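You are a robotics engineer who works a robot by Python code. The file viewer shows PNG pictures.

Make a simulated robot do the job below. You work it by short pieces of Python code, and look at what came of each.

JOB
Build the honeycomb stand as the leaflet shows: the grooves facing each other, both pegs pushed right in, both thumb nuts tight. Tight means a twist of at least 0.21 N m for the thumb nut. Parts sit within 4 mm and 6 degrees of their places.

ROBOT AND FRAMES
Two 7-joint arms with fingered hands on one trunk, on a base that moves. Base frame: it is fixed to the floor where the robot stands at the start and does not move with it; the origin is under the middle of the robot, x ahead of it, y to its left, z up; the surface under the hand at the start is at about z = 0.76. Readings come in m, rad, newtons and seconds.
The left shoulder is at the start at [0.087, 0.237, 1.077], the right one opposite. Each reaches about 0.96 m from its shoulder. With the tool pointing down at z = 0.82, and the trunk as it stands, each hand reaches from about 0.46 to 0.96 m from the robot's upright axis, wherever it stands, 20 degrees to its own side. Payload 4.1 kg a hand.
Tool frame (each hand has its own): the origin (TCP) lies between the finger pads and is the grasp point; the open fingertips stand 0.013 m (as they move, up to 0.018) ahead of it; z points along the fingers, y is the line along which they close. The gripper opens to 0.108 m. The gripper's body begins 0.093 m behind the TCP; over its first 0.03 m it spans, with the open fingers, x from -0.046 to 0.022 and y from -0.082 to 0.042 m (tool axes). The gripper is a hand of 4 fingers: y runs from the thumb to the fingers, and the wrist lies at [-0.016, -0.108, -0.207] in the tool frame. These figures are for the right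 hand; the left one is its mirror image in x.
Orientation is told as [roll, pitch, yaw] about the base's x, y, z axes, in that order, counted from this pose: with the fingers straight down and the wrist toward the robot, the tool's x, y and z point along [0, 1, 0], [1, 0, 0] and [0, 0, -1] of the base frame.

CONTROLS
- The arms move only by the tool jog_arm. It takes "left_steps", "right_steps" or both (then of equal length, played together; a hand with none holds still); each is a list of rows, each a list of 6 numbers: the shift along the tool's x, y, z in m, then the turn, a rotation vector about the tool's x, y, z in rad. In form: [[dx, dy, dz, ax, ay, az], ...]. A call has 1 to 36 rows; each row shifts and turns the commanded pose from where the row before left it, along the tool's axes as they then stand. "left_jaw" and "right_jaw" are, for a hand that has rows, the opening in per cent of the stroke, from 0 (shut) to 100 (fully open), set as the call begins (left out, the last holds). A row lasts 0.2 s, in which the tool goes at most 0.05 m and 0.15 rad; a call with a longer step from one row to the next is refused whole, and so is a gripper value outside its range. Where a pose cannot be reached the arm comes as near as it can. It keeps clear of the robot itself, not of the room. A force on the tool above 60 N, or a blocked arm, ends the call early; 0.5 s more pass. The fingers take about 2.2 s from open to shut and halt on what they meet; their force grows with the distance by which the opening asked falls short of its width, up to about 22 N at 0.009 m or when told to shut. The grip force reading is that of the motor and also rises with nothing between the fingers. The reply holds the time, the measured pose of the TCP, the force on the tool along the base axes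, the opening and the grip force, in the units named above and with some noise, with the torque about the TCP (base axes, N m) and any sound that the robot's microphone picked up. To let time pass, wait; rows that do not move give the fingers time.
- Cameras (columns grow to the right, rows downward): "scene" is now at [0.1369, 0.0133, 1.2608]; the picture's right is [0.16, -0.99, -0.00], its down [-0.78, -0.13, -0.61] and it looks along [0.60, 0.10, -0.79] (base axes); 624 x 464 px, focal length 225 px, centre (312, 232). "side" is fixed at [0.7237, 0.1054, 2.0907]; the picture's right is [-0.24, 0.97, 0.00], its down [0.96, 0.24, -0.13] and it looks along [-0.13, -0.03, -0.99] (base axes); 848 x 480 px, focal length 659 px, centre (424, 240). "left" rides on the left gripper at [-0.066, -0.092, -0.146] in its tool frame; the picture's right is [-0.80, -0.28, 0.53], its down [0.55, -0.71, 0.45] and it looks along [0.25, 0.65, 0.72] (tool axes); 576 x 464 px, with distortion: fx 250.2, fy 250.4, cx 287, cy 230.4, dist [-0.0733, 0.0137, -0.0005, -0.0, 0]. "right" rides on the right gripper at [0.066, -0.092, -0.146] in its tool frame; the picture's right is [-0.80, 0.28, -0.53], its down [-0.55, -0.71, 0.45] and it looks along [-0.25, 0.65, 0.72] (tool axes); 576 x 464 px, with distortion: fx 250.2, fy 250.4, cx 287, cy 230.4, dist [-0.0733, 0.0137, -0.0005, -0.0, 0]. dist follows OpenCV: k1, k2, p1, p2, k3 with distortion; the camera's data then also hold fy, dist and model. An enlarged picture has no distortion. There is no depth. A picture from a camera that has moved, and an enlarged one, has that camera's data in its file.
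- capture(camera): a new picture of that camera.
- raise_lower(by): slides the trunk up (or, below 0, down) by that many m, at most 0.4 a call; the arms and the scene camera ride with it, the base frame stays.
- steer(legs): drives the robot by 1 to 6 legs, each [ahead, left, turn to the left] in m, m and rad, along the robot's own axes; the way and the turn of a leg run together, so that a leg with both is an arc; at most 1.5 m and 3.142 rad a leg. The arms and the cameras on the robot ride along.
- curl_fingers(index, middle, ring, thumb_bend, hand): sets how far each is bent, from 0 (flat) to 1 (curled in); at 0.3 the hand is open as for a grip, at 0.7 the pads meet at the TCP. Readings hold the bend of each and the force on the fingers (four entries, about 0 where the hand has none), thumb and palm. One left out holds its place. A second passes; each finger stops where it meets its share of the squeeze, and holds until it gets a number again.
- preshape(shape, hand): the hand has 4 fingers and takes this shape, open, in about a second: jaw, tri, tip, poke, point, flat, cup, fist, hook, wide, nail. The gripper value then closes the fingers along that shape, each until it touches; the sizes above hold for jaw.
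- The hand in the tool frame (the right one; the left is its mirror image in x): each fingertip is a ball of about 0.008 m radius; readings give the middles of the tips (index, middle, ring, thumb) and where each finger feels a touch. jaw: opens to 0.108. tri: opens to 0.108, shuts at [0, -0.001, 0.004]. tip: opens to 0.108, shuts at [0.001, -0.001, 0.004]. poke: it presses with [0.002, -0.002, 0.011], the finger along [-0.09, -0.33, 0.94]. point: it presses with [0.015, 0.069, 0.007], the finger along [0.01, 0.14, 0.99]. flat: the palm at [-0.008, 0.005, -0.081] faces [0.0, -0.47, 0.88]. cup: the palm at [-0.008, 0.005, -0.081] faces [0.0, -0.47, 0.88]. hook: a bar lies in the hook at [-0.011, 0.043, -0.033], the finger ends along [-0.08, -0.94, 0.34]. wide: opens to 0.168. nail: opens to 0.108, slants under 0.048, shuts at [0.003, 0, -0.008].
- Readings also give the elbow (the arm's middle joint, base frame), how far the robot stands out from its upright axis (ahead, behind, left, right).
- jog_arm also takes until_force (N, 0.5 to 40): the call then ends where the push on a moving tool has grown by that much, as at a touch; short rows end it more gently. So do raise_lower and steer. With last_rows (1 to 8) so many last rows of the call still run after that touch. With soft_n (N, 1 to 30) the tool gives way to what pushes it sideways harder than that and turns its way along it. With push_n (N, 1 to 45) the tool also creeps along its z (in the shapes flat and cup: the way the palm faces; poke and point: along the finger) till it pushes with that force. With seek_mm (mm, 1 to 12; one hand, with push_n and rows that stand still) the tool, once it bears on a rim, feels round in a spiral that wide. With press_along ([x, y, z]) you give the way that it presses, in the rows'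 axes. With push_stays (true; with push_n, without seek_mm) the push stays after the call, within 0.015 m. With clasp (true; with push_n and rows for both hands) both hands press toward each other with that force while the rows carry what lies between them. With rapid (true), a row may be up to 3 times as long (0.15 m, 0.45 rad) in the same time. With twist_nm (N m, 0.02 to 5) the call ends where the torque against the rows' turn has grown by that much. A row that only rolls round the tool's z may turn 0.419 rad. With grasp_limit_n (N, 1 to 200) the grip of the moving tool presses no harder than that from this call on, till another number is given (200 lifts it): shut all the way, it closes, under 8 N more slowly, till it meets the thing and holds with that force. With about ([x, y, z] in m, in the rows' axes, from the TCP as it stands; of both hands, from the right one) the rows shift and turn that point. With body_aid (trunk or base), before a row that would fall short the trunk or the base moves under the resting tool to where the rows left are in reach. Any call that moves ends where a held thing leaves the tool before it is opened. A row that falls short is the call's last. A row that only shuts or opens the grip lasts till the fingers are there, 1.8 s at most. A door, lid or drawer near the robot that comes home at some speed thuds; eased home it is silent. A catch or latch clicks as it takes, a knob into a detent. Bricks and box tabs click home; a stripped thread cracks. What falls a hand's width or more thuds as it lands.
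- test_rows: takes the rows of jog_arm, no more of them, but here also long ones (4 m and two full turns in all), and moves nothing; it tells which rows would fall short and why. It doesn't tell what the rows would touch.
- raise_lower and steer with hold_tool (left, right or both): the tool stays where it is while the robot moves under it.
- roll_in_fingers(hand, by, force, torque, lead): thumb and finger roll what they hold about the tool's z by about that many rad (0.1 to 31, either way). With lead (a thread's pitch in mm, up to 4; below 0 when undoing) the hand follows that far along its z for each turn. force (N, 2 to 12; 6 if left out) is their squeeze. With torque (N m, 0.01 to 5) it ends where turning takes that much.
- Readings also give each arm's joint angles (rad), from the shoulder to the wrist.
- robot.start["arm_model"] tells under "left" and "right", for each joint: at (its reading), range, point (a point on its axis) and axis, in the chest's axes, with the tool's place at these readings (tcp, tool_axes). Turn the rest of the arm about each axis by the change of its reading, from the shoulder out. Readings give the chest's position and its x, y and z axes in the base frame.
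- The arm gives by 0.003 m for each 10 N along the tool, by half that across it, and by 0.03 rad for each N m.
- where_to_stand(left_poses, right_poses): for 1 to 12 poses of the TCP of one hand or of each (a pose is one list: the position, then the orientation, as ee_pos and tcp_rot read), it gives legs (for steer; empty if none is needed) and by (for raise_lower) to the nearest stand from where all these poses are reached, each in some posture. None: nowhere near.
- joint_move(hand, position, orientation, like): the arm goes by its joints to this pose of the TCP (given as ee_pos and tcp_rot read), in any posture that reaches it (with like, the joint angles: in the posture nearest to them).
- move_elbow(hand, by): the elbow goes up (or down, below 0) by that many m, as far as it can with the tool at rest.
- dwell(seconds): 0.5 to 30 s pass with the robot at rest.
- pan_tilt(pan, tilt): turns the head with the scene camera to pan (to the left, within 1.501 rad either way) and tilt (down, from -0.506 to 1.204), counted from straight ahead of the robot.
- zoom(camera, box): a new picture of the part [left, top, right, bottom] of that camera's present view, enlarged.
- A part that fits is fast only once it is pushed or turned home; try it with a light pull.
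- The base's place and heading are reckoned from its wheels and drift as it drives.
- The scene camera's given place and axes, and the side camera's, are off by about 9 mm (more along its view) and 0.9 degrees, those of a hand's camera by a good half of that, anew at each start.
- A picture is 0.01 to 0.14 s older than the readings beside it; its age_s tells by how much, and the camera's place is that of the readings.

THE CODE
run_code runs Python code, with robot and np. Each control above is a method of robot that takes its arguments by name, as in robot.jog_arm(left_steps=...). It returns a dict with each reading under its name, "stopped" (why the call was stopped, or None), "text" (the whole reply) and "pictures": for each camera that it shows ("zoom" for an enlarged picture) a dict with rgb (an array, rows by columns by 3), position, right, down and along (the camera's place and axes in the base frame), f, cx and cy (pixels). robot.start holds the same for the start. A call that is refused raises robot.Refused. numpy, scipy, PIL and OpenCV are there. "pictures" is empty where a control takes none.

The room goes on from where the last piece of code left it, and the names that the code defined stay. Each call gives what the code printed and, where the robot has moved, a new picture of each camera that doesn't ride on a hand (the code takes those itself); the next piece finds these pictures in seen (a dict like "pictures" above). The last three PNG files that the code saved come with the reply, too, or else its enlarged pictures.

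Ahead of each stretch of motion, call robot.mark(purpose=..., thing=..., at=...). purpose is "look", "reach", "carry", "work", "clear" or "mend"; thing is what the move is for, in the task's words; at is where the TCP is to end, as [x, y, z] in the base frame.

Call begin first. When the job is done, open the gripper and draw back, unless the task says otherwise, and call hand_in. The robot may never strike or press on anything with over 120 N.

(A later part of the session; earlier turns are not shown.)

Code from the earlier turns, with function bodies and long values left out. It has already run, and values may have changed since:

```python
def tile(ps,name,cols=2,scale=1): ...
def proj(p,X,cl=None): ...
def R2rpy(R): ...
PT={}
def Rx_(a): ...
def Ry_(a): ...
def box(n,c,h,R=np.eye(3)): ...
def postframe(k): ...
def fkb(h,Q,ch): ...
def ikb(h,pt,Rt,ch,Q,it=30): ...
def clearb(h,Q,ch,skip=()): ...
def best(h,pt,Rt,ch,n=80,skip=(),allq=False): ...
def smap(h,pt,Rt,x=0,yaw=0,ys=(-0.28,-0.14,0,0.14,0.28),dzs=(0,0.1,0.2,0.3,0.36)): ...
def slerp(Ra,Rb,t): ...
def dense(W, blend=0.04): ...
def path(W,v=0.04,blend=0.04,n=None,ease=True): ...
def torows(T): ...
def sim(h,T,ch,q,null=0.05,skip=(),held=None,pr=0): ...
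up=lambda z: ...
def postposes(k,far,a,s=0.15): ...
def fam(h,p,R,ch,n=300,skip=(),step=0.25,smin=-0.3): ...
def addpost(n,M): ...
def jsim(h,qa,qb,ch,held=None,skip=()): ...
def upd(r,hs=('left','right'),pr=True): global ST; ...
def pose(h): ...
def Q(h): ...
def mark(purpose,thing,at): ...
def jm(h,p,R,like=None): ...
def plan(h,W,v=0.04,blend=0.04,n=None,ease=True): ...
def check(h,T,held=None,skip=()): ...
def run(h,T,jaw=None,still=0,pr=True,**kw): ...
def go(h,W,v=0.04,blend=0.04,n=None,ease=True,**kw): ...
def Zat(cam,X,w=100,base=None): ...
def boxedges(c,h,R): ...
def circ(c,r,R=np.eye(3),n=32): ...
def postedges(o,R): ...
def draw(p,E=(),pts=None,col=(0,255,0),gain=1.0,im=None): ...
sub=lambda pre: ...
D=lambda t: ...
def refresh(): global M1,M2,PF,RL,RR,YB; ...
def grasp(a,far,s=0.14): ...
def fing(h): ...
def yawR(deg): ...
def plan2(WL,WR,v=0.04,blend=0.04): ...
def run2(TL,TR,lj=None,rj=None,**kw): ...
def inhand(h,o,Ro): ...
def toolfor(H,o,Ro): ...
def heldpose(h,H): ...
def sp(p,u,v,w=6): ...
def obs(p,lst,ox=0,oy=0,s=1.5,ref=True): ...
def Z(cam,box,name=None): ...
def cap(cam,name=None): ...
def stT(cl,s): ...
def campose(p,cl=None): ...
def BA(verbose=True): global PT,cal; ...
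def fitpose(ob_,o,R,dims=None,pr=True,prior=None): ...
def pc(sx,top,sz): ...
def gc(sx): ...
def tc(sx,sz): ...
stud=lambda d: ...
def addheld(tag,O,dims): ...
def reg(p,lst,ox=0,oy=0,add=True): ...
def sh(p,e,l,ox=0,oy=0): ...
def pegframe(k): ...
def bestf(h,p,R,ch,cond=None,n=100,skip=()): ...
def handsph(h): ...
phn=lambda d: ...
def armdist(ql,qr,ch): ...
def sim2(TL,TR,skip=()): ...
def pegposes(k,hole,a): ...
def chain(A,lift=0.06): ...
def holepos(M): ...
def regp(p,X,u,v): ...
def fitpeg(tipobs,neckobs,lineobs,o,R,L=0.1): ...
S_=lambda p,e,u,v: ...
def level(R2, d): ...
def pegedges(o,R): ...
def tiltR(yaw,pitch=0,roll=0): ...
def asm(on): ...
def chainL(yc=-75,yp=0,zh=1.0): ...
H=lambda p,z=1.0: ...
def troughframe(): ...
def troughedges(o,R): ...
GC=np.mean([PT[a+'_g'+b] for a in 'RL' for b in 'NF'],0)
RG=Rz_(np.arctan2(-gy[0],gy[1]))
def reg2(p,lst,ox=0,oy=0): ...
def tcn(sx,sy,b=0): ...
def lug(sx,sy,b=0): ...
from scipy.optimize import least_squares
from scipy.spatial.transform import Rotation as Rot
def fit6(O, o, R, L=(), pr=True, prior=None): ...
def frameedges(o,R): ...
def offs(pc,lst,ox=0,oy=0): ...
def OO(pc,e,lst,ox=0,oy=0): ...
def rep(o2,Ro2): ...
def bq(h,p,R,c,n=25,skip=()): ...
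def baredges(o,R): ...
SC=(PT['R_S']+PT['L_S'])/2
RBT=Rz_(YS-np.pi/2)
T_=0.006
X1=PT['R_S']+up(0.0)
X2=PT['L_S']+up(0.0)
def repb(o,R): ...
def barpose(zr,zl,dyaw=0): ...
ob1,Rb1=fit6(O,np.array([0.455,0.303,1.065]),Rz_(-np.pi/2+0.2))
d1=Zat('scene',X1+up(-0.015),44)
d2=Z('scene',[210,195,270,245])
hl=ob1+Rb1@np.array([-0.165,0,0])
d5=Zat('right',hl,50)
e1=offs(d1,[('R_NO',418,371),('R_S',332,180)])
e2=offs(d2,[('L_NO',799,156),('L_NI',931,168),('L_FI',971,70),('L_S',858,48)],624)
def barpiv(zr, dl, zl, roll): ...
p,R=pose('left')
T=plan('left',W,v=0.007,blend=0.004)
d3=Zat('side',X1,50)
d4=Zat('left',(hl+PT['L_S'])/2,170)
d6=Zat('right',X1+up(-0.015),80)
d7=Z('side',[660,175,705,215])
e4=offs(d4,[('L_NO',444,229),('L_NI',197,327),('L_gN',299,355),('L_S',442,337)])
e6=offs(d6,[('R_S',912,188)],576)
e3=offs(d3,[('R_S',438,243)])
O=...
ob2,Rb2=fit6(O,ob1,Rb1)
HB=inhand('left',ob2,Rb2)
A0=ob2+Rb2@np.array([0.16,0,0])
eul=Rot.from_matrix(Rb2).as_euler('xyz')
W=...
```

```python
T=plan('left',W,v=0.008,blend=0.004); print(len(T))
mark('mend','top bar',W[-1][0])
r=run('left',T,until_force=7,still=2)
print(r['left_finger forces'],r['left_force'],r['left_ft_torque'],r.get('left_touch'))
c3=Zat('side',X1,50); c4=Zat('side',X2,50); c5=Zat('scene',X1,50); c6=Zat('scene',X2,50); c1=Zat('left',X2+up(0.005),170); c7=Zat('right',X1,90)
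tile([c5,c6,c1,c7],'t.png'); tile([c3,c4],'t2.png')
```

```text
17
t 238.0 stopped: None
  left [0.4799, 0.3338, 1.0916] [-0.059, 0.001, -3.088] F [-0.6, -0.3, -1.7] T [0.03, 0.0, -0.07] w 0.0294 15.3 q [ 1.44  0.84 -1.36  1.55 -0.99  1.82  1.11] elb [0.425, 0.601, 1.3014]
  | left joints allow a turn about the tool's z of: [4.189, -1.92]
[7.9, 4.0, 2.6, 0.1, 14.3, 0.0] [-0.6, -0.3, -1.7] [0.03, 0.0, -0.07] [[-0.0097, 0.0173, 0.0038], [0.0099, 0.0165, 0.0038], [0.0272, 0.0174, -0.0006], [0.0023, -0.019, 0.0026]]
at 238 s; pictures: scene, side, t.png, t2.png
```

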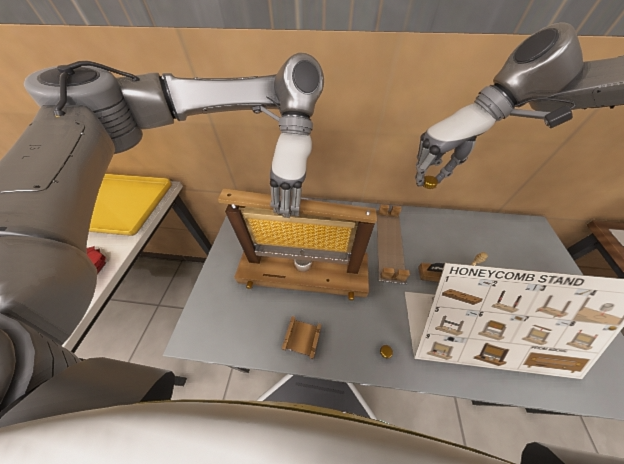

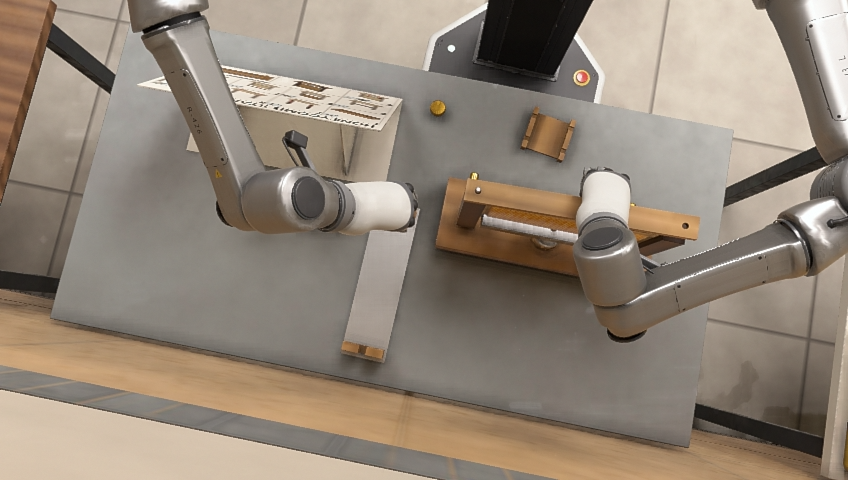

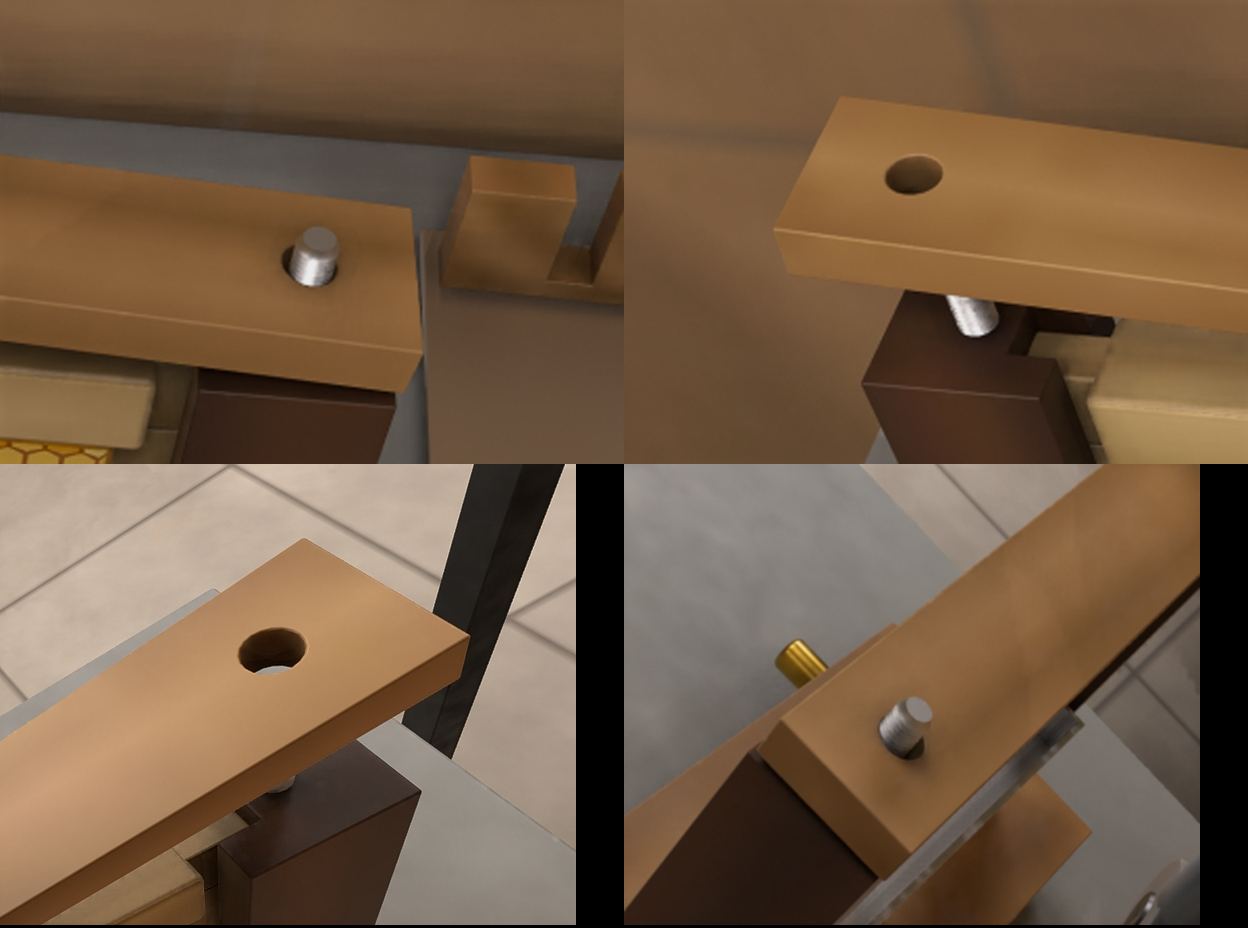

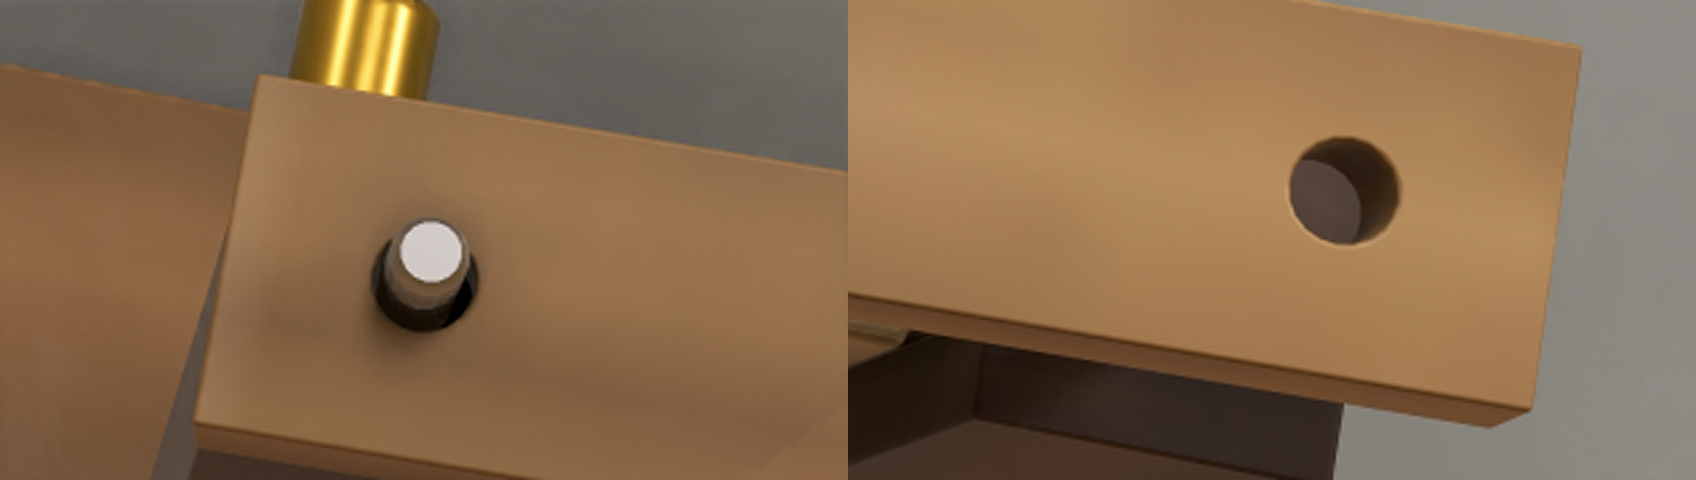

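```python
o,Ro=heldpose('left',HB)
e5=offs(c5,[('R_NI',198,391),('R_NO',395,406),('R_S',320,241)]); e6=offs(c6,[('L_NO',863,381),('L_NI',1041,398)],624)
e1=offs(c1,[('L_FO',421,792),('L_FI',251,875),('L_gF',262,817)],0,464); e7=offs(c7,[('R_S',918,710),('R_NO',753,753)],624,464)
e3=offs(c3,[('R_S',431,251)]); e4=offs(c4,[('L_FI',975,417)],848)
O=OO(c5,e5,[((0.18,0.018,T_),411,209),((0.18,-0.018,T_),422,353),((0.18,-0.018,-T_),404,391),((0.16,0,T_),310,265)])
O+=OO(c6,e6,[((-0.16,0,T_),914,174),((-0.18,0.018,T_),841,97),((-0.18,-0.018,T_),775,229),((-0.18,-0.018,-T_),790,273)],624)
O+=OO(c1,e1,[((-0.16,0,T_),273,650),((-0.18,-0.018,T_),304,538),((-0.18,0.018,T_),470,636),((-0.18,0.018,-T_),461,676)],0,464)
O+=OO(c7,e7,[((0.18,-0.018,T_),781,719),((0.18,0.018,T_),904,849),((0.18,0.018,-T_),883,880)],624,464)
O+=OO(c3,e3,[((0.18,-0.018,T_),257,74),((0.18,0.018,T_),195,423),((0.16,0,T_),425,279)])
O+=OO(c4,e4,[((-0.16,0,T_),1345,190),((-0.18,-0.018,T_),1582,47),((-0.18,0.018,T_),1532,409),((-0.18,0.018,-T_),1491,428)],848)
ob2,Rb2=fit6(O,o,Ro); repb(ob2,Rb2); print(inhand('left',ob2,Rb2))
```

```text
offs mm [0.1 0.1] spread [[0.2, -0.1], [0.0, 0.2], [-0.2, -0.0]]
offs mm [-0.6  0.1] spread [[0.1, 0.1], [-0.1, -0.1]]
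offs mm [-1.   0.7] spread [[-0.1, -0.5], [0.3, 0.3], [-0.3, 0.2]]
offs mm [-1.1 -1.9] spread [[0.4, 0.0], [-0.4, -0.0]]
offs mm [-0.2 -0.1] spread [[0.0, 0.0]]
offs mm [0.1 0.1] spread [[0.0, 0.0]]
shift mm [-1.5 -0.3 -0.9] rot deg [1.   0.14 0.56] res [-0.1 -0.2  0.1  0.2 -0.2  1.  -0.4 -0.   0.4 -0.1  0.3 -0.6 -0.4 -0.2  0.   0.4 -0.5  0.3 -0.3 -0.2 -0.2  0.1 -0.4  0.5  0.1 -0.7  1.9  0.8  0.4  0.5  0.3
 -0.5 -0.1 -0.1  0.3 -0.   0.   0.2  0.3 -0.3  0.2  0.3  0.1  0.2]
[0.4814 0.3038 1.0857] [-0.0077  0.0814 -1.5268]
R_S [  0.9   1.5 -19.7]
L_S [-2.2  0.5  5.9]
(array([0.0303, 0.0001, 0.0041]), array([[ 0.9997,  0.0094,  0.0225],
       [ 0.0096, -0.9999, -0.008 ],
       [ 0.0224,  0.0082, -0.9997]]))
at 238 s; pictures: none, as the robot has not moved
```

```python
HB=inhand('left',ob2,Rb2); p,R=pose('left')
T=[(p,R)]+[barpiv(*a_) for a_ in [(-0.0197,0.0003,0.0045,0),(-0.0197,0.0003,0.0025,0),(-0.020,0.0003,-0.002,0),(-0.0205,0,-0.007,0),(-0.021,0,-0.013,0),(-0.022,0,-0.019,0),(-0.0235,0,-0.0235,0),(-0.027,0,-0.027,0)]]
for t in T: print(t[0].round(4),R2rpy(t[1]).round(3))
mark('carry','top bar',T[-1][0])
r=run('left',T,until_force=4)
print(r['left_finger forces'],r['left_force'],r['left_ft_torque'],r.get('left_touch'))
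c3=Zat('side',X1,50); c4=Zat('side',X2,50); c5=Zat('scene',X1,50); c6=Zat('scene',X2,50); c1=Zat('left',X2+up(0.005),170); c7=Zat('right',X1,90)
tile([c5,c6,c1,c7],'t.png'); tile([c3,c4],'t2.png')
```

```text
[0.4799 0.3338 1.0916] [-0.059  0.001 -3.088]
[0.481  0.3329 1.0907] [-0.053  0.009 -3.099]
[0.481  0.333  1.0895] [-0.047  0.009 -3.099]
[0.481  0.3332 1.0867] [-0.034  0.008 -3.099]
[0.4808 0.3334 1.0836] [-0.02   0.008 -3.098]
[0.4808 0.3336 1.0798] [-0.003  0.008 -3.098]
[0.4808 0.3337 1.0758] [ 0.013  0.008 -3.098]
[0.4808 0.3337 1.0725] [ 0.022  0.008 -3.098]
[0.4808 0.3337 1.069 ] [ 0.022  0.008 -3.098]
t 240.3 stopped: stopped in row 8 (left hand): the force on the tool changed by as much as was asked; the commanded pose now lies on the row's line, as far along as the tool got
  left [0.4811, 0.3327, 1.0718] [0.027, 0.005, -3.102] F [-0.3, 0.7, 0.3] T [0.06, 0.01, 0.01] w 0.0295 15.1 q [ 1.38  0.86 -1.34  1.57 -1.01  1.76  1.03] elb [0.415, 0.6184, 1.2881]
  | left joints allow a turn about the tool's z of: [4.014, -1.92] | stopped in row 8 (left hand): the force on the tool changed by as much as was asked; the commanded pose now lies on the row's line, as far along as the tool got
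[8.2, 4.0, 2.4, 0.0, 14.6, 0.0] [-0.3, 0.7, 0.3] [0.06, 0.01, 0.01] [[-0.0093, 0.0166, 0.0042], [0.01, 0.0165, 0.0041], [0.0272, 0.0171, -0.0004], [0.0022, -0.0198, 0.0033]]
at 240 s; pictures: scene, side, t.png, t2.png
```

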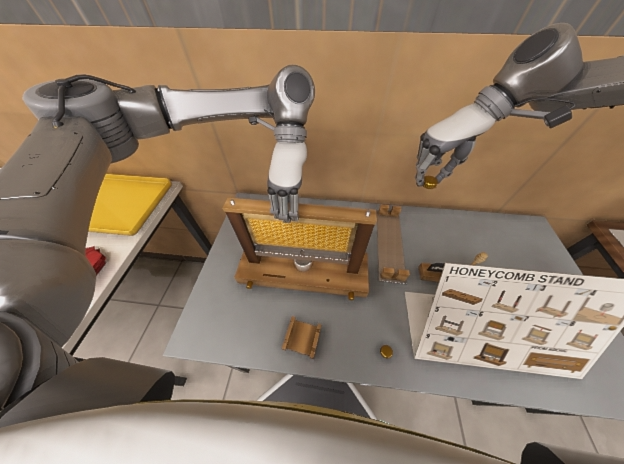

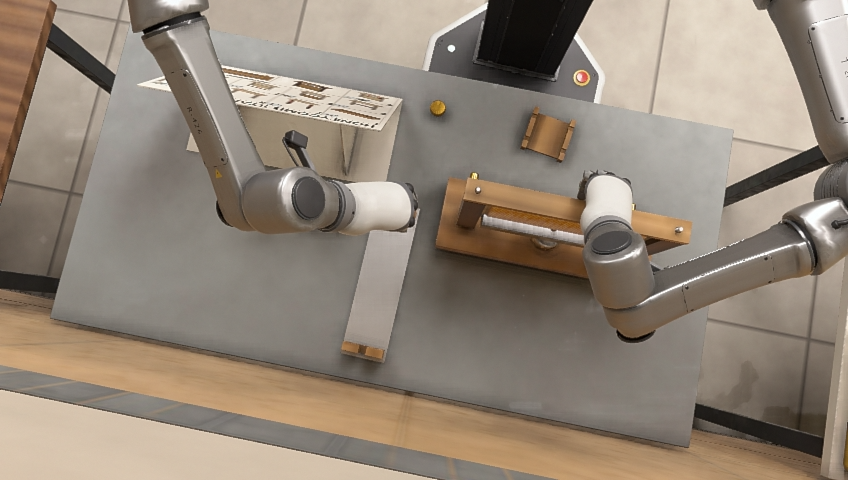

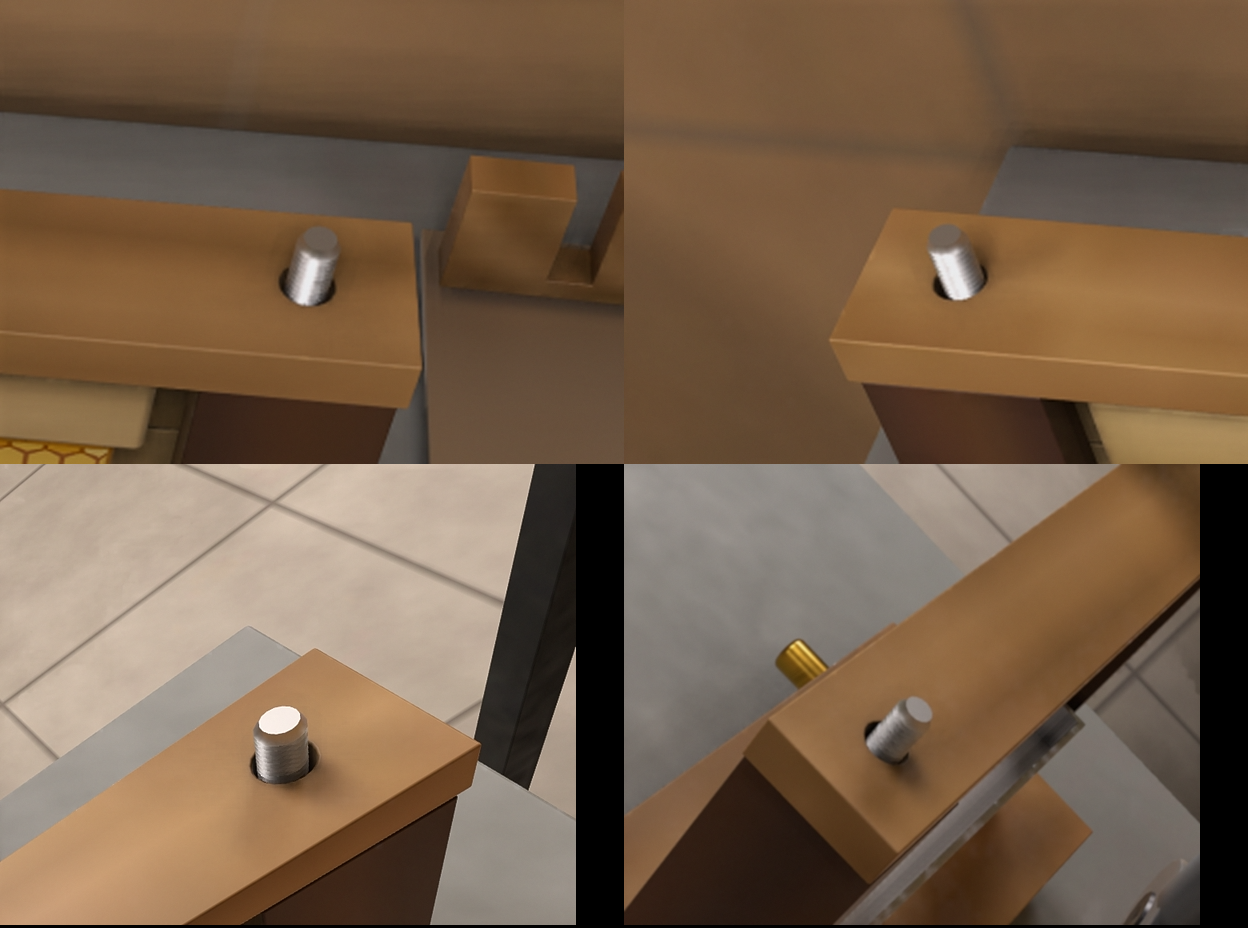

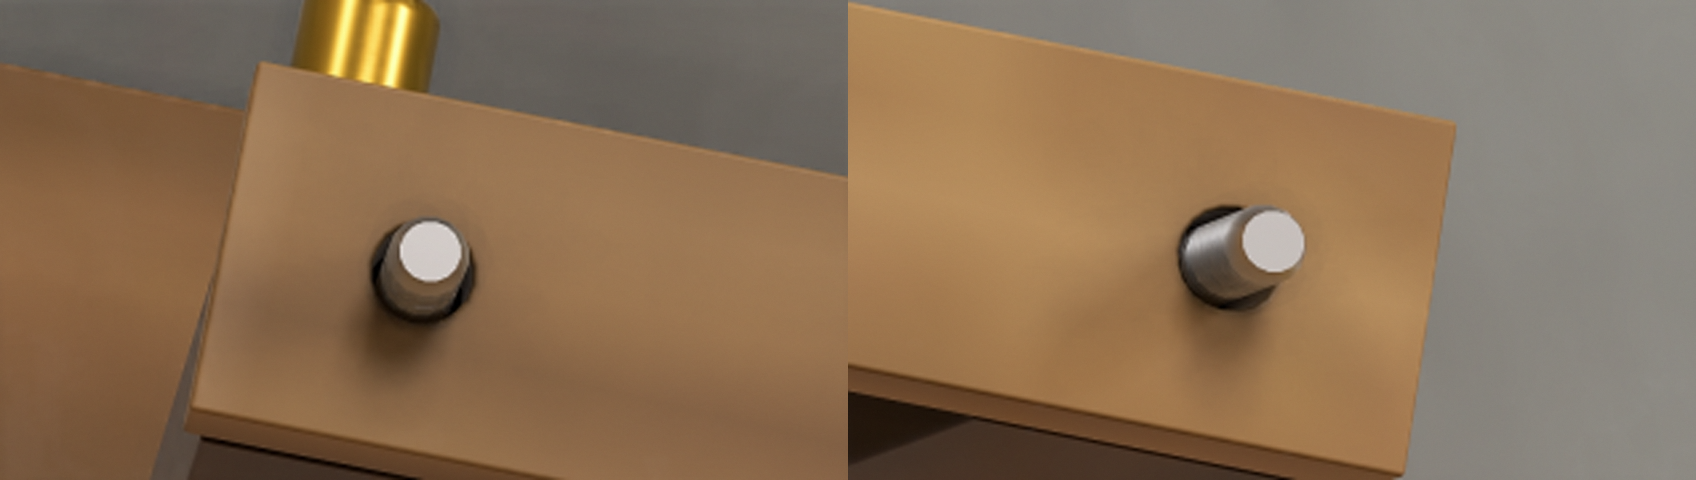

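```python
mark('clear','top bar',[0.52,0.68,1.16])
r=run('left',None,jaw=50,still=1,grasp_limit_n=200)
print(r['left_finger forces'],r['right_finger forces'],r.get('right_touch'),r['right_fingertips'])
def nutedges(o,R):
    return list(circ(o+R@np.array([0,0,0.007]),0.016,R))+list(circ(o+R@np.array([0,0,-0.007]),0.016,R))
p,R=pose('right'); on=p+R@np.array([0,-0.0015,0.005]); Rn0=R@np.diag([1,-1,-1])
n1=Zat('right',on,96); n2=Zat('scene',on,36); n3=Zat('left',on,40)
tile([draw(x,nutedges(on,Rn0)) for x in (n1,n2,n3)]+[n1,n2,n3],'t.png',cols=3)
```

```text
t 242.0 stopped: None
  left [0.4812, 0.3325, 1.0718] [0.027, 0.005, -3.102] F [0.6, -0.2, -0.1] T [0.0, 0.01, 0.01] w 0.0529 0.0 q [ 1.38  0.86 -1.34  1.57 -1.01  1.76  1.03] elb [0.415, 0.6184, 1.2881]
  | left joints allow a turn about the tool's z of: [4.014, -1.92]
[0.0, 0.0, 0.0, 0.1, 0.0, 0.1] [8.7, 0.0, 0.1, 0.0, 8.6, 0.0] [[0.0026, 0.0138, 0.004], None, None, [0.0004, -0.0174, 0.0025]] [[0.0009, 0.0186, 0.0041], [-0.0087, -0.0017, -0.063], [-0.0279, -0.0043, -0.0705], [-0.0008, -0.0219, 0.0037]]
at 242 s; pictures: scene, side, t.png
```

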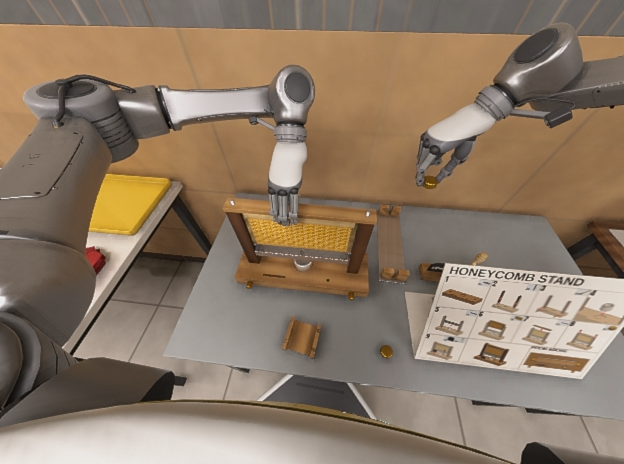

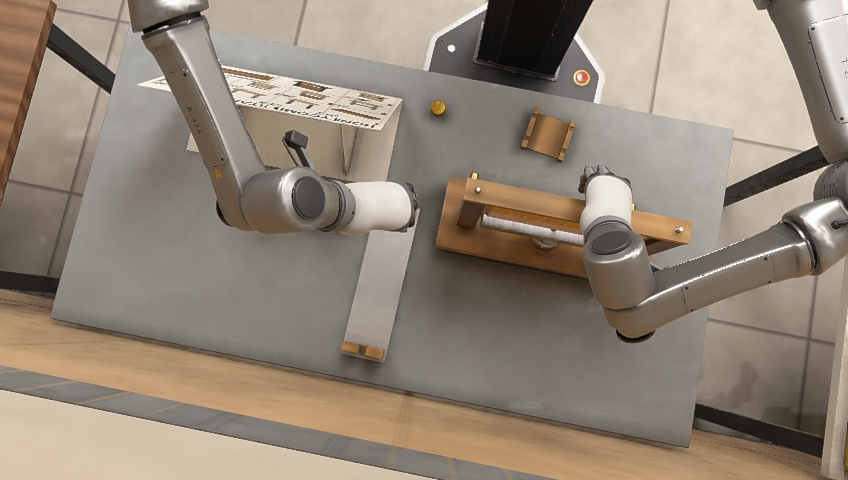

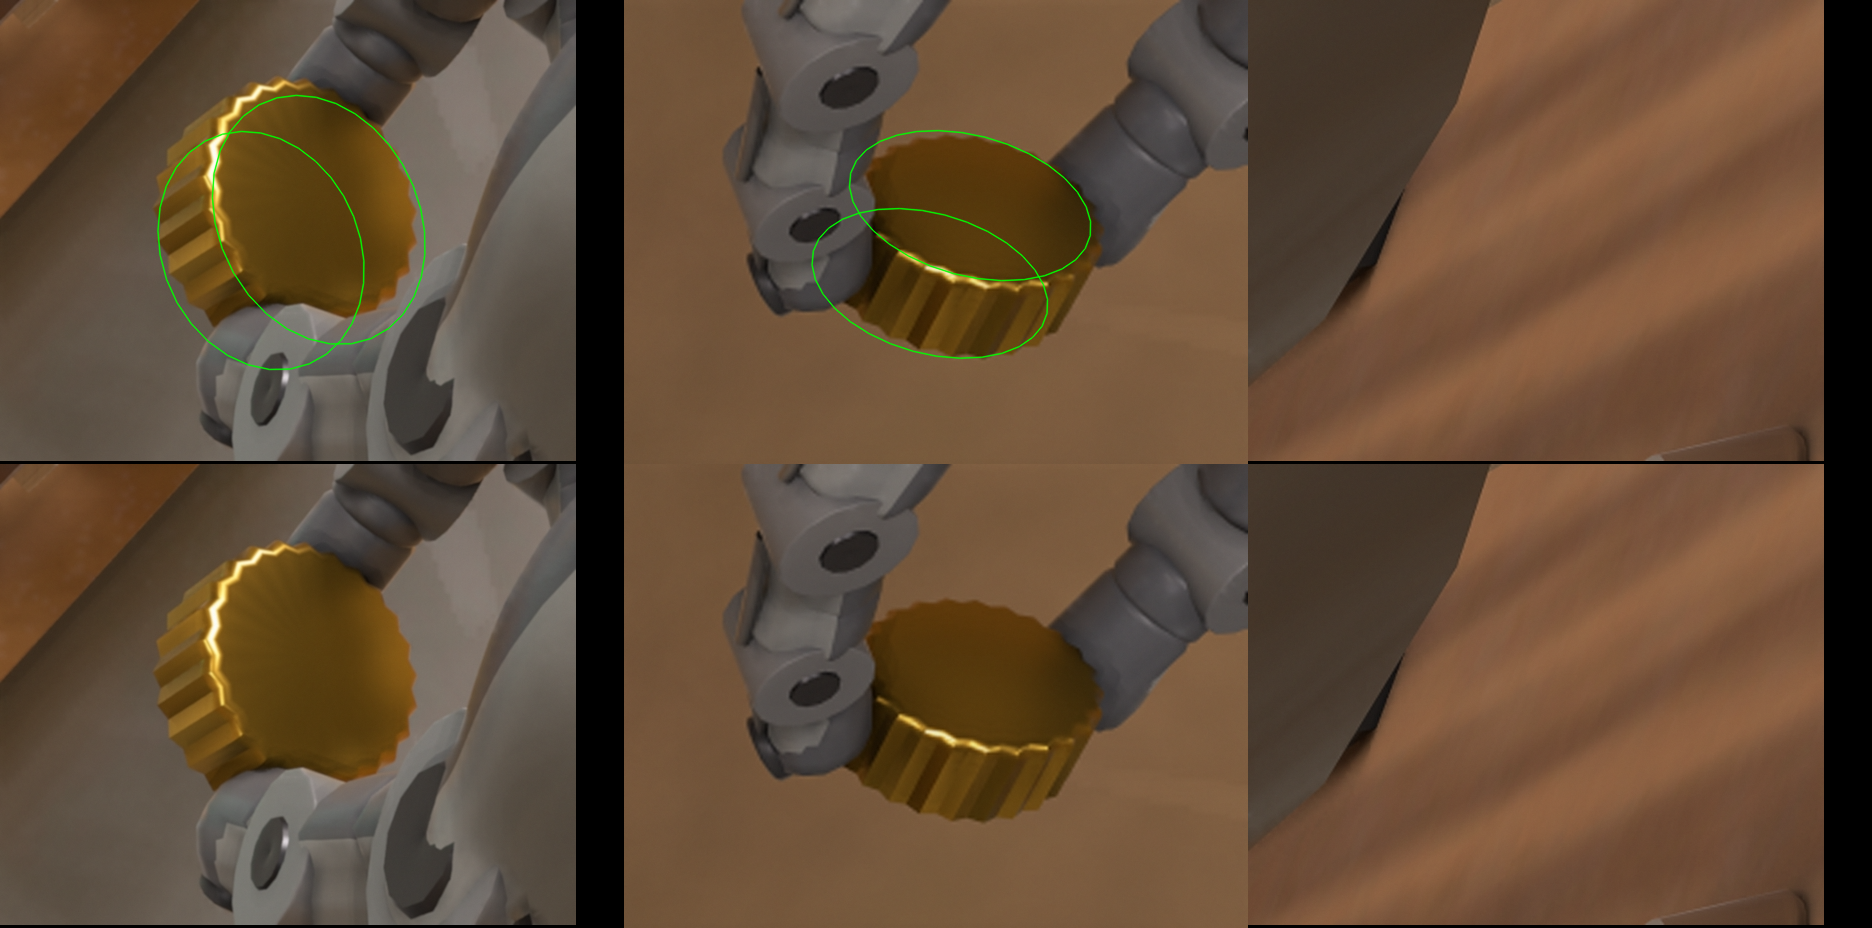

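```python
box('topbar',[GC[0],GC[1],1.0687],[0.018,0.18,0.006],RG)
pL,RL=pose('left'); pR,RR=pose('right')
Rs=yawR(130); HN=np.array([0.0005,-0.0015,0.005])
ps=PT['R_S']+up(0.006+0.007)-Rs@HN
ppark=np.array([0.52,0.67,1.16]); Rpark=yawR(-110)
WL=[(pL+up(0.06),RL),(np.array([0.49,0.45,1.16]),yawR(-155)),(ppark,Rpark)]
WR=[(pR+np.array([-0.02,0.035,0.002]),yawR(114)),(ps+up(0.022),Rs),(ps,Rs)]
TL,TR=plan2(WL,WR,v=0.04,blend=0.02); print(len(TL)); qq=sim2(TL,TR,skip=('topbar','postRs','comb'))
mark('carry','thumb nut',ps+up(-0.008))
r=run2(TL+[TL[-1]]*2,TR+[TR[-1]]*2)
p,R=pose('right'); on=p+R@HN; Rn0=R@np.diag([1,-1,-1])
n1=Zat('right',on+up(-0.01),110); n2=Zat('scene',on+up(-0.01),44); n3=Zat('left',on+up(-0.01),44)
E=nutedges(on,Rn0)+list(circ(PT['R_S'],0.003))+baredges(np.array([SC[0],SC[1],1.0687]),RBT)
tile([draw(x,E) for x in (n1,n2,n3)]+[n1,n2,n3],'t.png',cols=3)
```

```text
15
arm-arm 0.196
left {'n': 15, 'bad': [], 'clear': (0.116, 'postL', 22, 0), 'margin': 0.18, 'held': (9,)} [ 1.24  1.51 -1.3   1.21 -0.76  1.74  1.21] [0.24 0.78 1.35]
right {'n': 15, 'bad': [], 'clear': (0.087, 'postR', 21, 14), 'margin': 0.49, 'held': (9,)} [ 1.85  0.89 -2.    1.71 -0.43  0.99  1.41] [ 0.41 -0.19  1.43]
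every row is in reach
t 245.7 stopped: None
  left [0.5189, 0.6715, 1.1605] [0.007, -0.003, -1.916] F [-0.2, -0.1, 0.3] T [-0.03, 0.01, 0.01] w 0.0533 0.0 q [ 1.22  1.53 -1.27  1.23 -0.76  1.73  1.22] elb [0.2323, 0.7814, 1.3492]
  right [0.4858, 0.1452, 1.1054] [0.001, 0.001, 2.269] F [0.8, -0.5, -1.2] T [-0.01, -0.01, 0.0] w 0.0254 10.4 q [ 1.84  0.9  -1.98  1.72 -0.45  0.99  1.44] elb [0.4012, -0.1968, 1.4339]
  | left joints allow a turn about the tool's z of: [4.363, -1.571] | right joints allow a turn about the tool's z of: [1.222, -4.887]
at 246 s; pictures: scene, side, t.png
```

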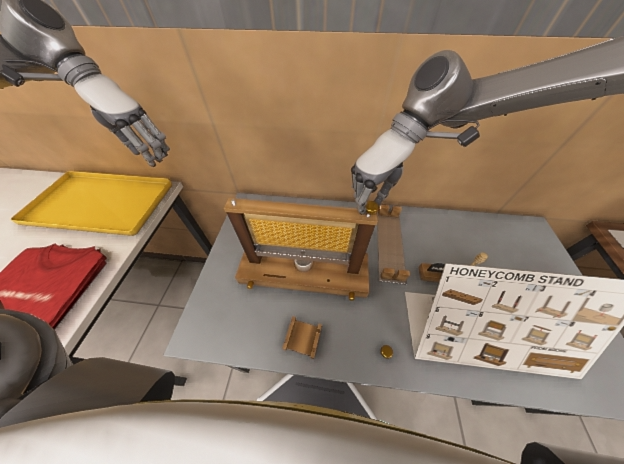

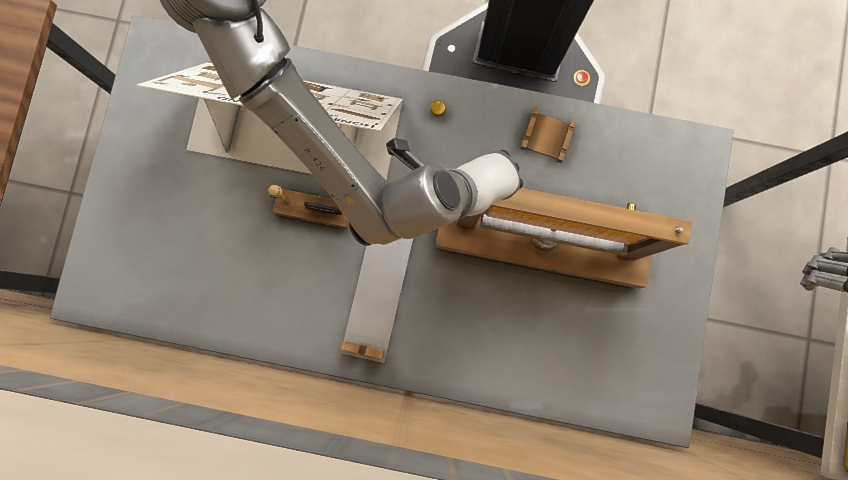

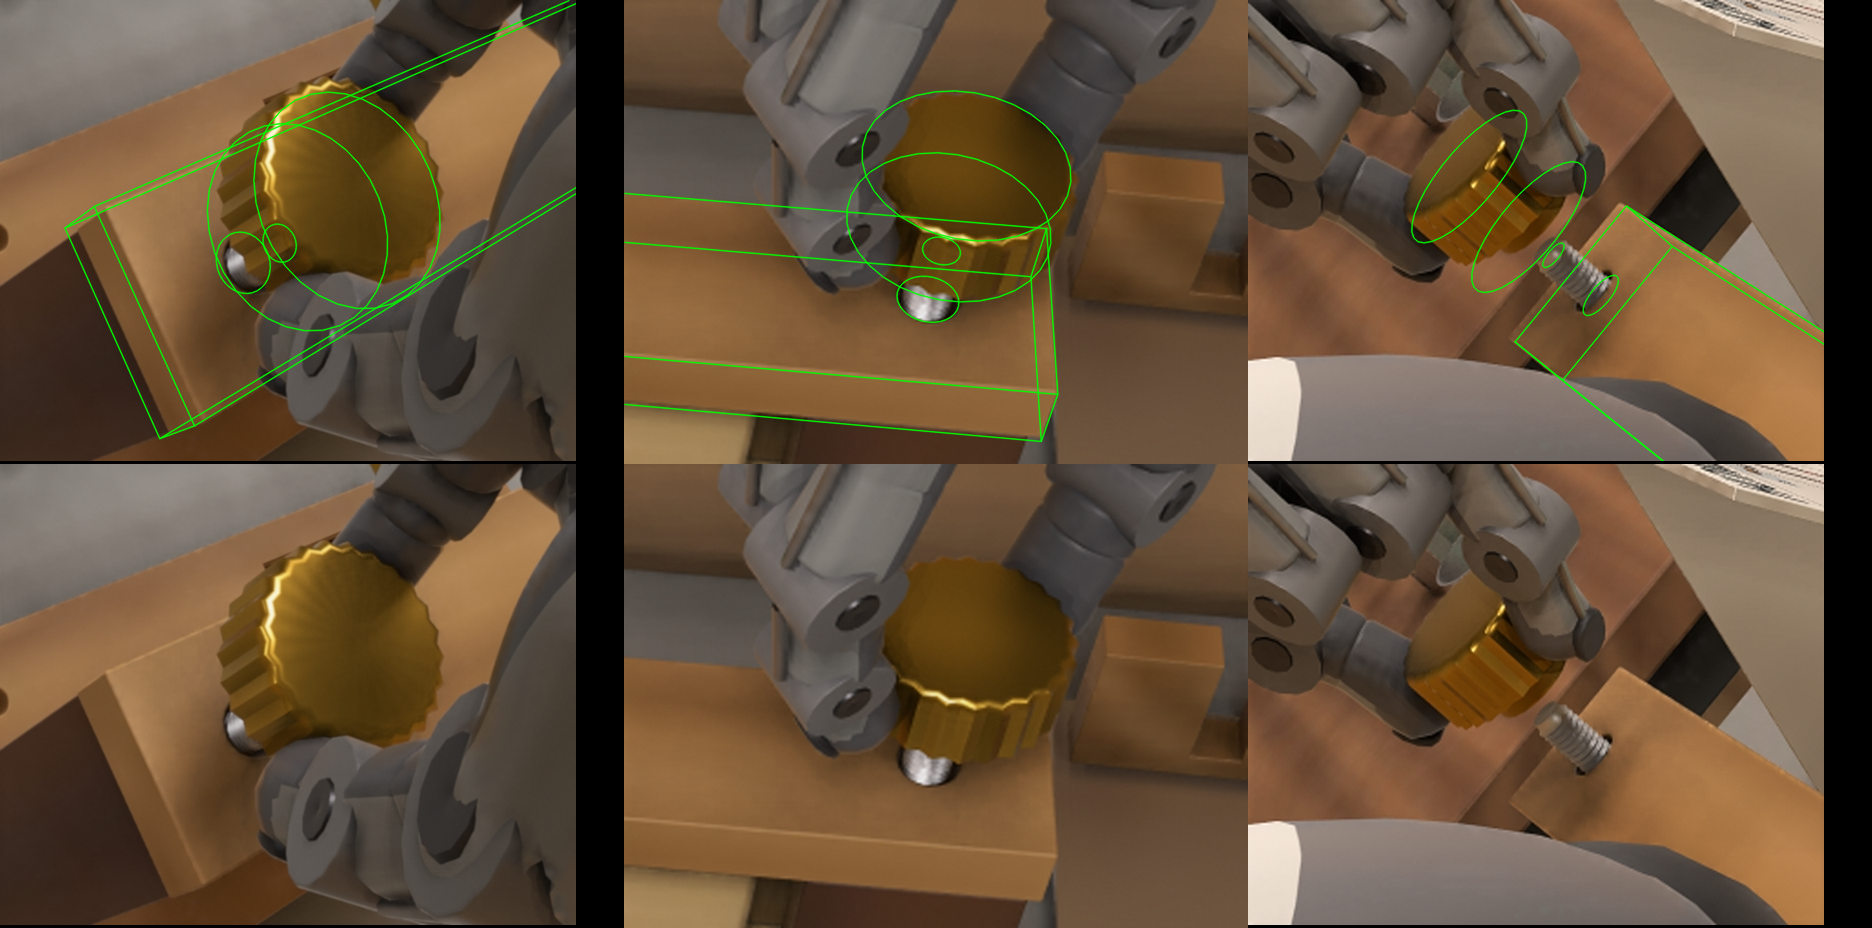

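```python
n3=Zat('left',on+up(-0.009),26); n2=Zat('scene',on+up(-0.008),34); n1=Zat('right',on+up(-0.006),90)
from PIL import Image
def bright(pc,g=1.7): 
    q=dict(pc); q['rgb']=np.clip(pc['rgb'].astype(float)*g,0,255).astype(np.uint8); return q
tile([bright(n1,1.4),bright(n2),bright(n3,1.4)],'t.png',cols=3)
print(n3['position'],n3['f'],n2['position'],n1['position'],on)
```

```text
[0.4866 0.7806 1.3044] 3547.4 [0.1269 0.2119 1.4679] [0.4945 0.0357 1.2513] [0.4864 0.1437 1.1004]
at 246 s; pictures: t.png
```

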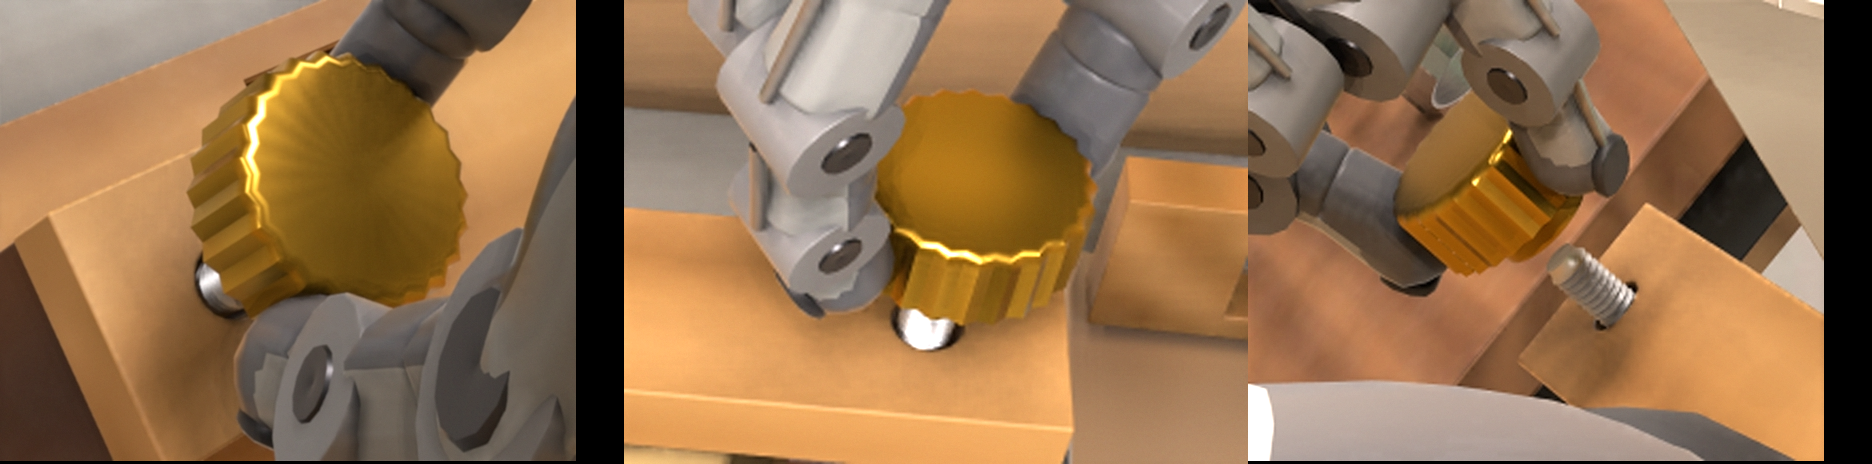

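```python
eS=offs(c3,[('R_S',430,251)]); eSL=offs(c4,[('L_S',1273,241)],848)
O=OO(c3,eS,[((0.18,-0.018,T_),259,62),((0.18,0.018,T_),192,407),((0.16,0,T_),424,273)])+OO(c4,eSL,[((-0.16,0,T_),1231,257),((-0.18,-0.018,T_),1457,123),((-0.18,0.018,T_),1404,473)],848)
obF,RbF=fit6(O,np.array([SC[0],SC[1],1.0687]),RBT,prior=[0.01,0.01,0.0001,0.0005,0.0005,0.05]); repb(obF,RbF)
for n,X in dict(bRN=(0.18,-0.018,T_),bRF=(0.18,0.018,T_),bRNb=(0.18,-0.018,-T_),bRFb=(0.18,0.018,-T_),bLN=(-0.18,-0.018,T_),bLF=(-0.18,0.018,T_),bLNb=(-0.18,-0.018,-T_),bLFb=(-0.18,0.018,-T_)).items(): PT[n]=obF+RbF@np.array(X)
e1=offs(n1,[('bRN',49,214),('bRNb',15,243)]); e2=offs(n2,[('bRN',1073,429)],624); e3=offs(n3,[('R_S',1566,261),('bRN',1647,203),('bRF',1519,360)],1248)
def fitnut(C,o,R,dims=(0.0155,0.012,0.010,0.016),pd=(0.002,0.002,0.003,0.003),pt=0.2):
    # C: (pic,e,kind,u,v); o = centre of top face
    th=np.linspace(0,2*np.pi,720)
    def res(x):
        Rr=Rot.from_rotvec([x[3],x[4],0]).as_matrix()@R; oo=o+x[:3]; r_,h_,rc,hc=np.array(dims)+x[5:9]; out=[]; cache={}
        for pc,e,k,u,v in C:
            key=(id(pc),k)
            if key not in cache:
                rr,zz={'t':(r_,0),'b':(r_,-h_),'c':(rc,-hc)}[k]
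                X=oo+(np.c_[rr*np.cos(th),rr*np.sin(th),zz+0*th])@Rr.T
                cache[key]=np.array(proj(pc,X)).reshape(-1,2)
            uv=cache[key]; q=np.array([u,v])+np.array(e)*pc['f']; d=np.linalg.norm(uv-q,axis=1); i=min(max(d.argmin(),1),len(th)-2)
            t=uv[i+1]-uv[i-1]; t/=np.linalg.norm(t); kk=np.dot(oo-pc['position'],pc['along'])/pc['f']*1000
            out.append(kk*(t[0]*(q-uv[i])[1]-t[1]*(q-uv[i])[0]))
        return np.r_[out,x[5:9]/np.array(pd)*0.3,x[3:5]/pt]
    s=least_squares(res,np.zeros(9),x_scale=[.01]*3+[.3]*2+[.01]*4,diff_step=None,loss='soft_l1',f_scale=0.6); x=s.x
    print('shift',(x[:3]*1000).round(1),'tilt deg',np.degrees(x[3:5]).round(1),'dims',((np.array(dims)+x[5:9])*1000).round(1),'res',res(x).round(1))
    return o+x[:3],Rot.from_rotvec([x[3],x[4],0]).as_matrix()@R,np.array(dims)+x[5:9]
def CC(pc,e,k,l,ox=0,oy=0): return [(pc,e,k,u-ox,v-oy) for u,v in l]
C=CC(n1,e1,'t',[(327,51),(380,64),(424,104),(456,148),(468,199),(459,255),(243,150),(246,205),(266,252),(276,72)])+CC(n1,e1,'b',[(186,191),(191,230),(206,263),(226,296),(249,318),(202,128)])
C+=CC(n2,e2,'t',[(973,89),(1021,101),(1063,131),(1088,166),(1098,187),(1090,217),(1065,244),(1037,261),(1003,266),(974,264),(932,249),(889,224),(875,186),(925,92)],624)+CC(n2,e2,'b',[(997,324),(1028,316),(1056,305),(965,321),(936,315),(907,304)],624)
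C+=CC(n3,e3,'t',[(1397,200),(1404,218),(1441,206),(1479,177),(1504,151),(1420,152),(1466,104)],1248)+CC(n3,e3,'b',[(1452,272),(1470,274),(1495,262),(1520,245),(1546,222)],1248)+CC(n3,e3,'c',[(1518,261),(1553,241),(1580,212)],1248)
ot,Rt_,dm=fitnut(C,on+up(0.007),np.eye(3))
print('collar bottom rel. stud tip',((ot-Rt_[:,2]*dm[3]-PT['R_S'])*1000).round(1), 'in hand',((ot-p)@R*1000).round(1))
```

```text
offs mm [-0.1 -0.1] spread [[0.0, 0.0]]
offs mm [0.1 0.2] spread [[0.0, 0.0]]
shift mm [-0.3  0.4 -0. ] rot deg [-0.   -0.   -0.01] res [ 0.  -0.3 -0.1  0.3  0.   0.  -0.1  0.   0.1 -0.3  0.1  0.3 -0.   0.  -0.  -0.  -0.  -0. ]
[0.4817 0.3037 1.0687] [ 0.     -0.     -1.5368]
R_S [ -0.3   0.4 -23.7]
L_S [ -0.3   0.5 -24.1]
offs mm [-1.8 -0.9] spread [[0.1, 0.1], [-0.1, -0.1]]
offs mm [-0.3  0.7] spread [[0.0, 0.0]]
offs mm [1.  0.6] spread [[-0.6, -0.1], [0.5, -0.2], [0.1, 0.2]]
shift [-3.3 -0.9  1.6] tilt deg [ 0.7 -2.3] dims [15.7 12.1  8.8 17.1] res [ 0.3  0.2 -0.3  0.1 -0.  -0.2 -0.9 -0.3  0.1 -0.3  0.3  0.2 -0.1  0.1  0.1  0.6  0.  -0.2 -0.8 -0.8 -0.1 -0.3 -0.4  0.1  0.1  0.1 -0.3  0.2 -1.   0.3  0.4
  0.4  1.  -0.1 -0.2 -0.1  0.2  0.2 -0.1  0.1  0.2  0.2 -0.1  1.5  0.4 -0.3 -0.3 -0.2 -0.  -0.2  0.2  0.   0.  -0.1  0.1  0.1 -0.2]
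collar bottom rel. stud tip [-3.6 -0.4  5.5] in hand [ 3.6 -0.1 -3.6]
at 246 s; pictures: none, as the robot has not moved
```

```python
p,R=pose('right'); cb=ot-Rt_[:,2]*dm[3]
HNb=(cb-p)@R; print('collar bottom in hand',HNb)
dR=Rot.from_rotvec(np.cross(Rt_[:,2],[0,0,1])*0.7).as_matrix(); R1=dR@R
def at(z): return (PT['R_S']+up(z)-R1@HNb,R1)
T=[(p,R),at(0.004),at(0.003),at(0.0005),at(-0.002),at(-0.004),at(-0.006)]
r=run('right',T,until_force=2)
p2,R2=pose('right'); print('collar bottom rel tip',((p2+R2@HNb-PT['R_S'])*1000).round(1))
print(r['right_finger forces'],r.get('right_touch'),r['right_fingertips'],r['text'][:600])
n3=Zat('left',PT['R_S']+up(0.004),26); n2=Zat('scene',PT['R_S']+up(0.006),34); n1=Zat('right',PT['R_S']+up(0.008),90)
tile([bright(n1,1.4),bright(n2),bright(n3,1.4)],'t.png',cols=3)
```

```text
collar bottom in hand [ 0.0029 -0.0003  0.0135]
t 247.4 stopped: None
  right [0.4903, 0.1468, 1.0936] [0.024, -0.011, 2.266] F [0.3, -1.2, -1.2] T [0.0, -0.01, -0.02] w 0.0258 9.4 q [ 1.82  0.88 -1.98  1.69 -0.44  1.01  1.42] elb [0.4067, -0.1896, 1.4236]
  | right joints allow a turn about the tool's z of: [1.222, -4.887]
collar bottom rel tip [ 0.5  1.1 -6.2]
[8.2, 0.0, 0.0, 0.0, 8.3, 0.1] [[0.0015, 0.0141, 0.0036], None, None, [0.001, -0.0169, 0.0033]] [[0.0009, 0.0186, 0.0041], [-0.0087, -0.0017, -0.063], [-0.0279, -0.0043, -0.0705], [-0.0008, -0.0219, 0.0037]] time: 247.4
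left_ee_pos: [0.5184, 0.6714, 1.1605]
left_tcp_rot: [0.007, -0.003, -1.916]
left_force: [-0.8, -0.5, 0.2]
left_ft_torque: [-0.01, 0.0, 0.01]
left_gripper_width: 0.0533
left_grasp_force: 0.0
left_shape: jaw
left_bend: [0.5, 0.5, 0.5, 0.51]
left_finger forces: [0.1, 0.1, 0.1, 0.0, 0.0, 0.0]
left_fingertips: [[-0.0083, 0.0355, 0.0046], [0.0108, 0.0348, 0.0044], [0.0267, 0.0354, 0.0007], [0.0031, -0.0349, 0.0033]]
left_joint angles: [1.215, 1.529, -1.271, 1.232, -0.763, 1.731, 1.222]
left_elbow: [0.2323, 0.7814, 1.3492]
right_ee_pos: [0.4903, 0.1468, 1.0936]
right_tcp_rot: [0.024, -0.0
at 247 s; pictures: scene, side, t.png
```

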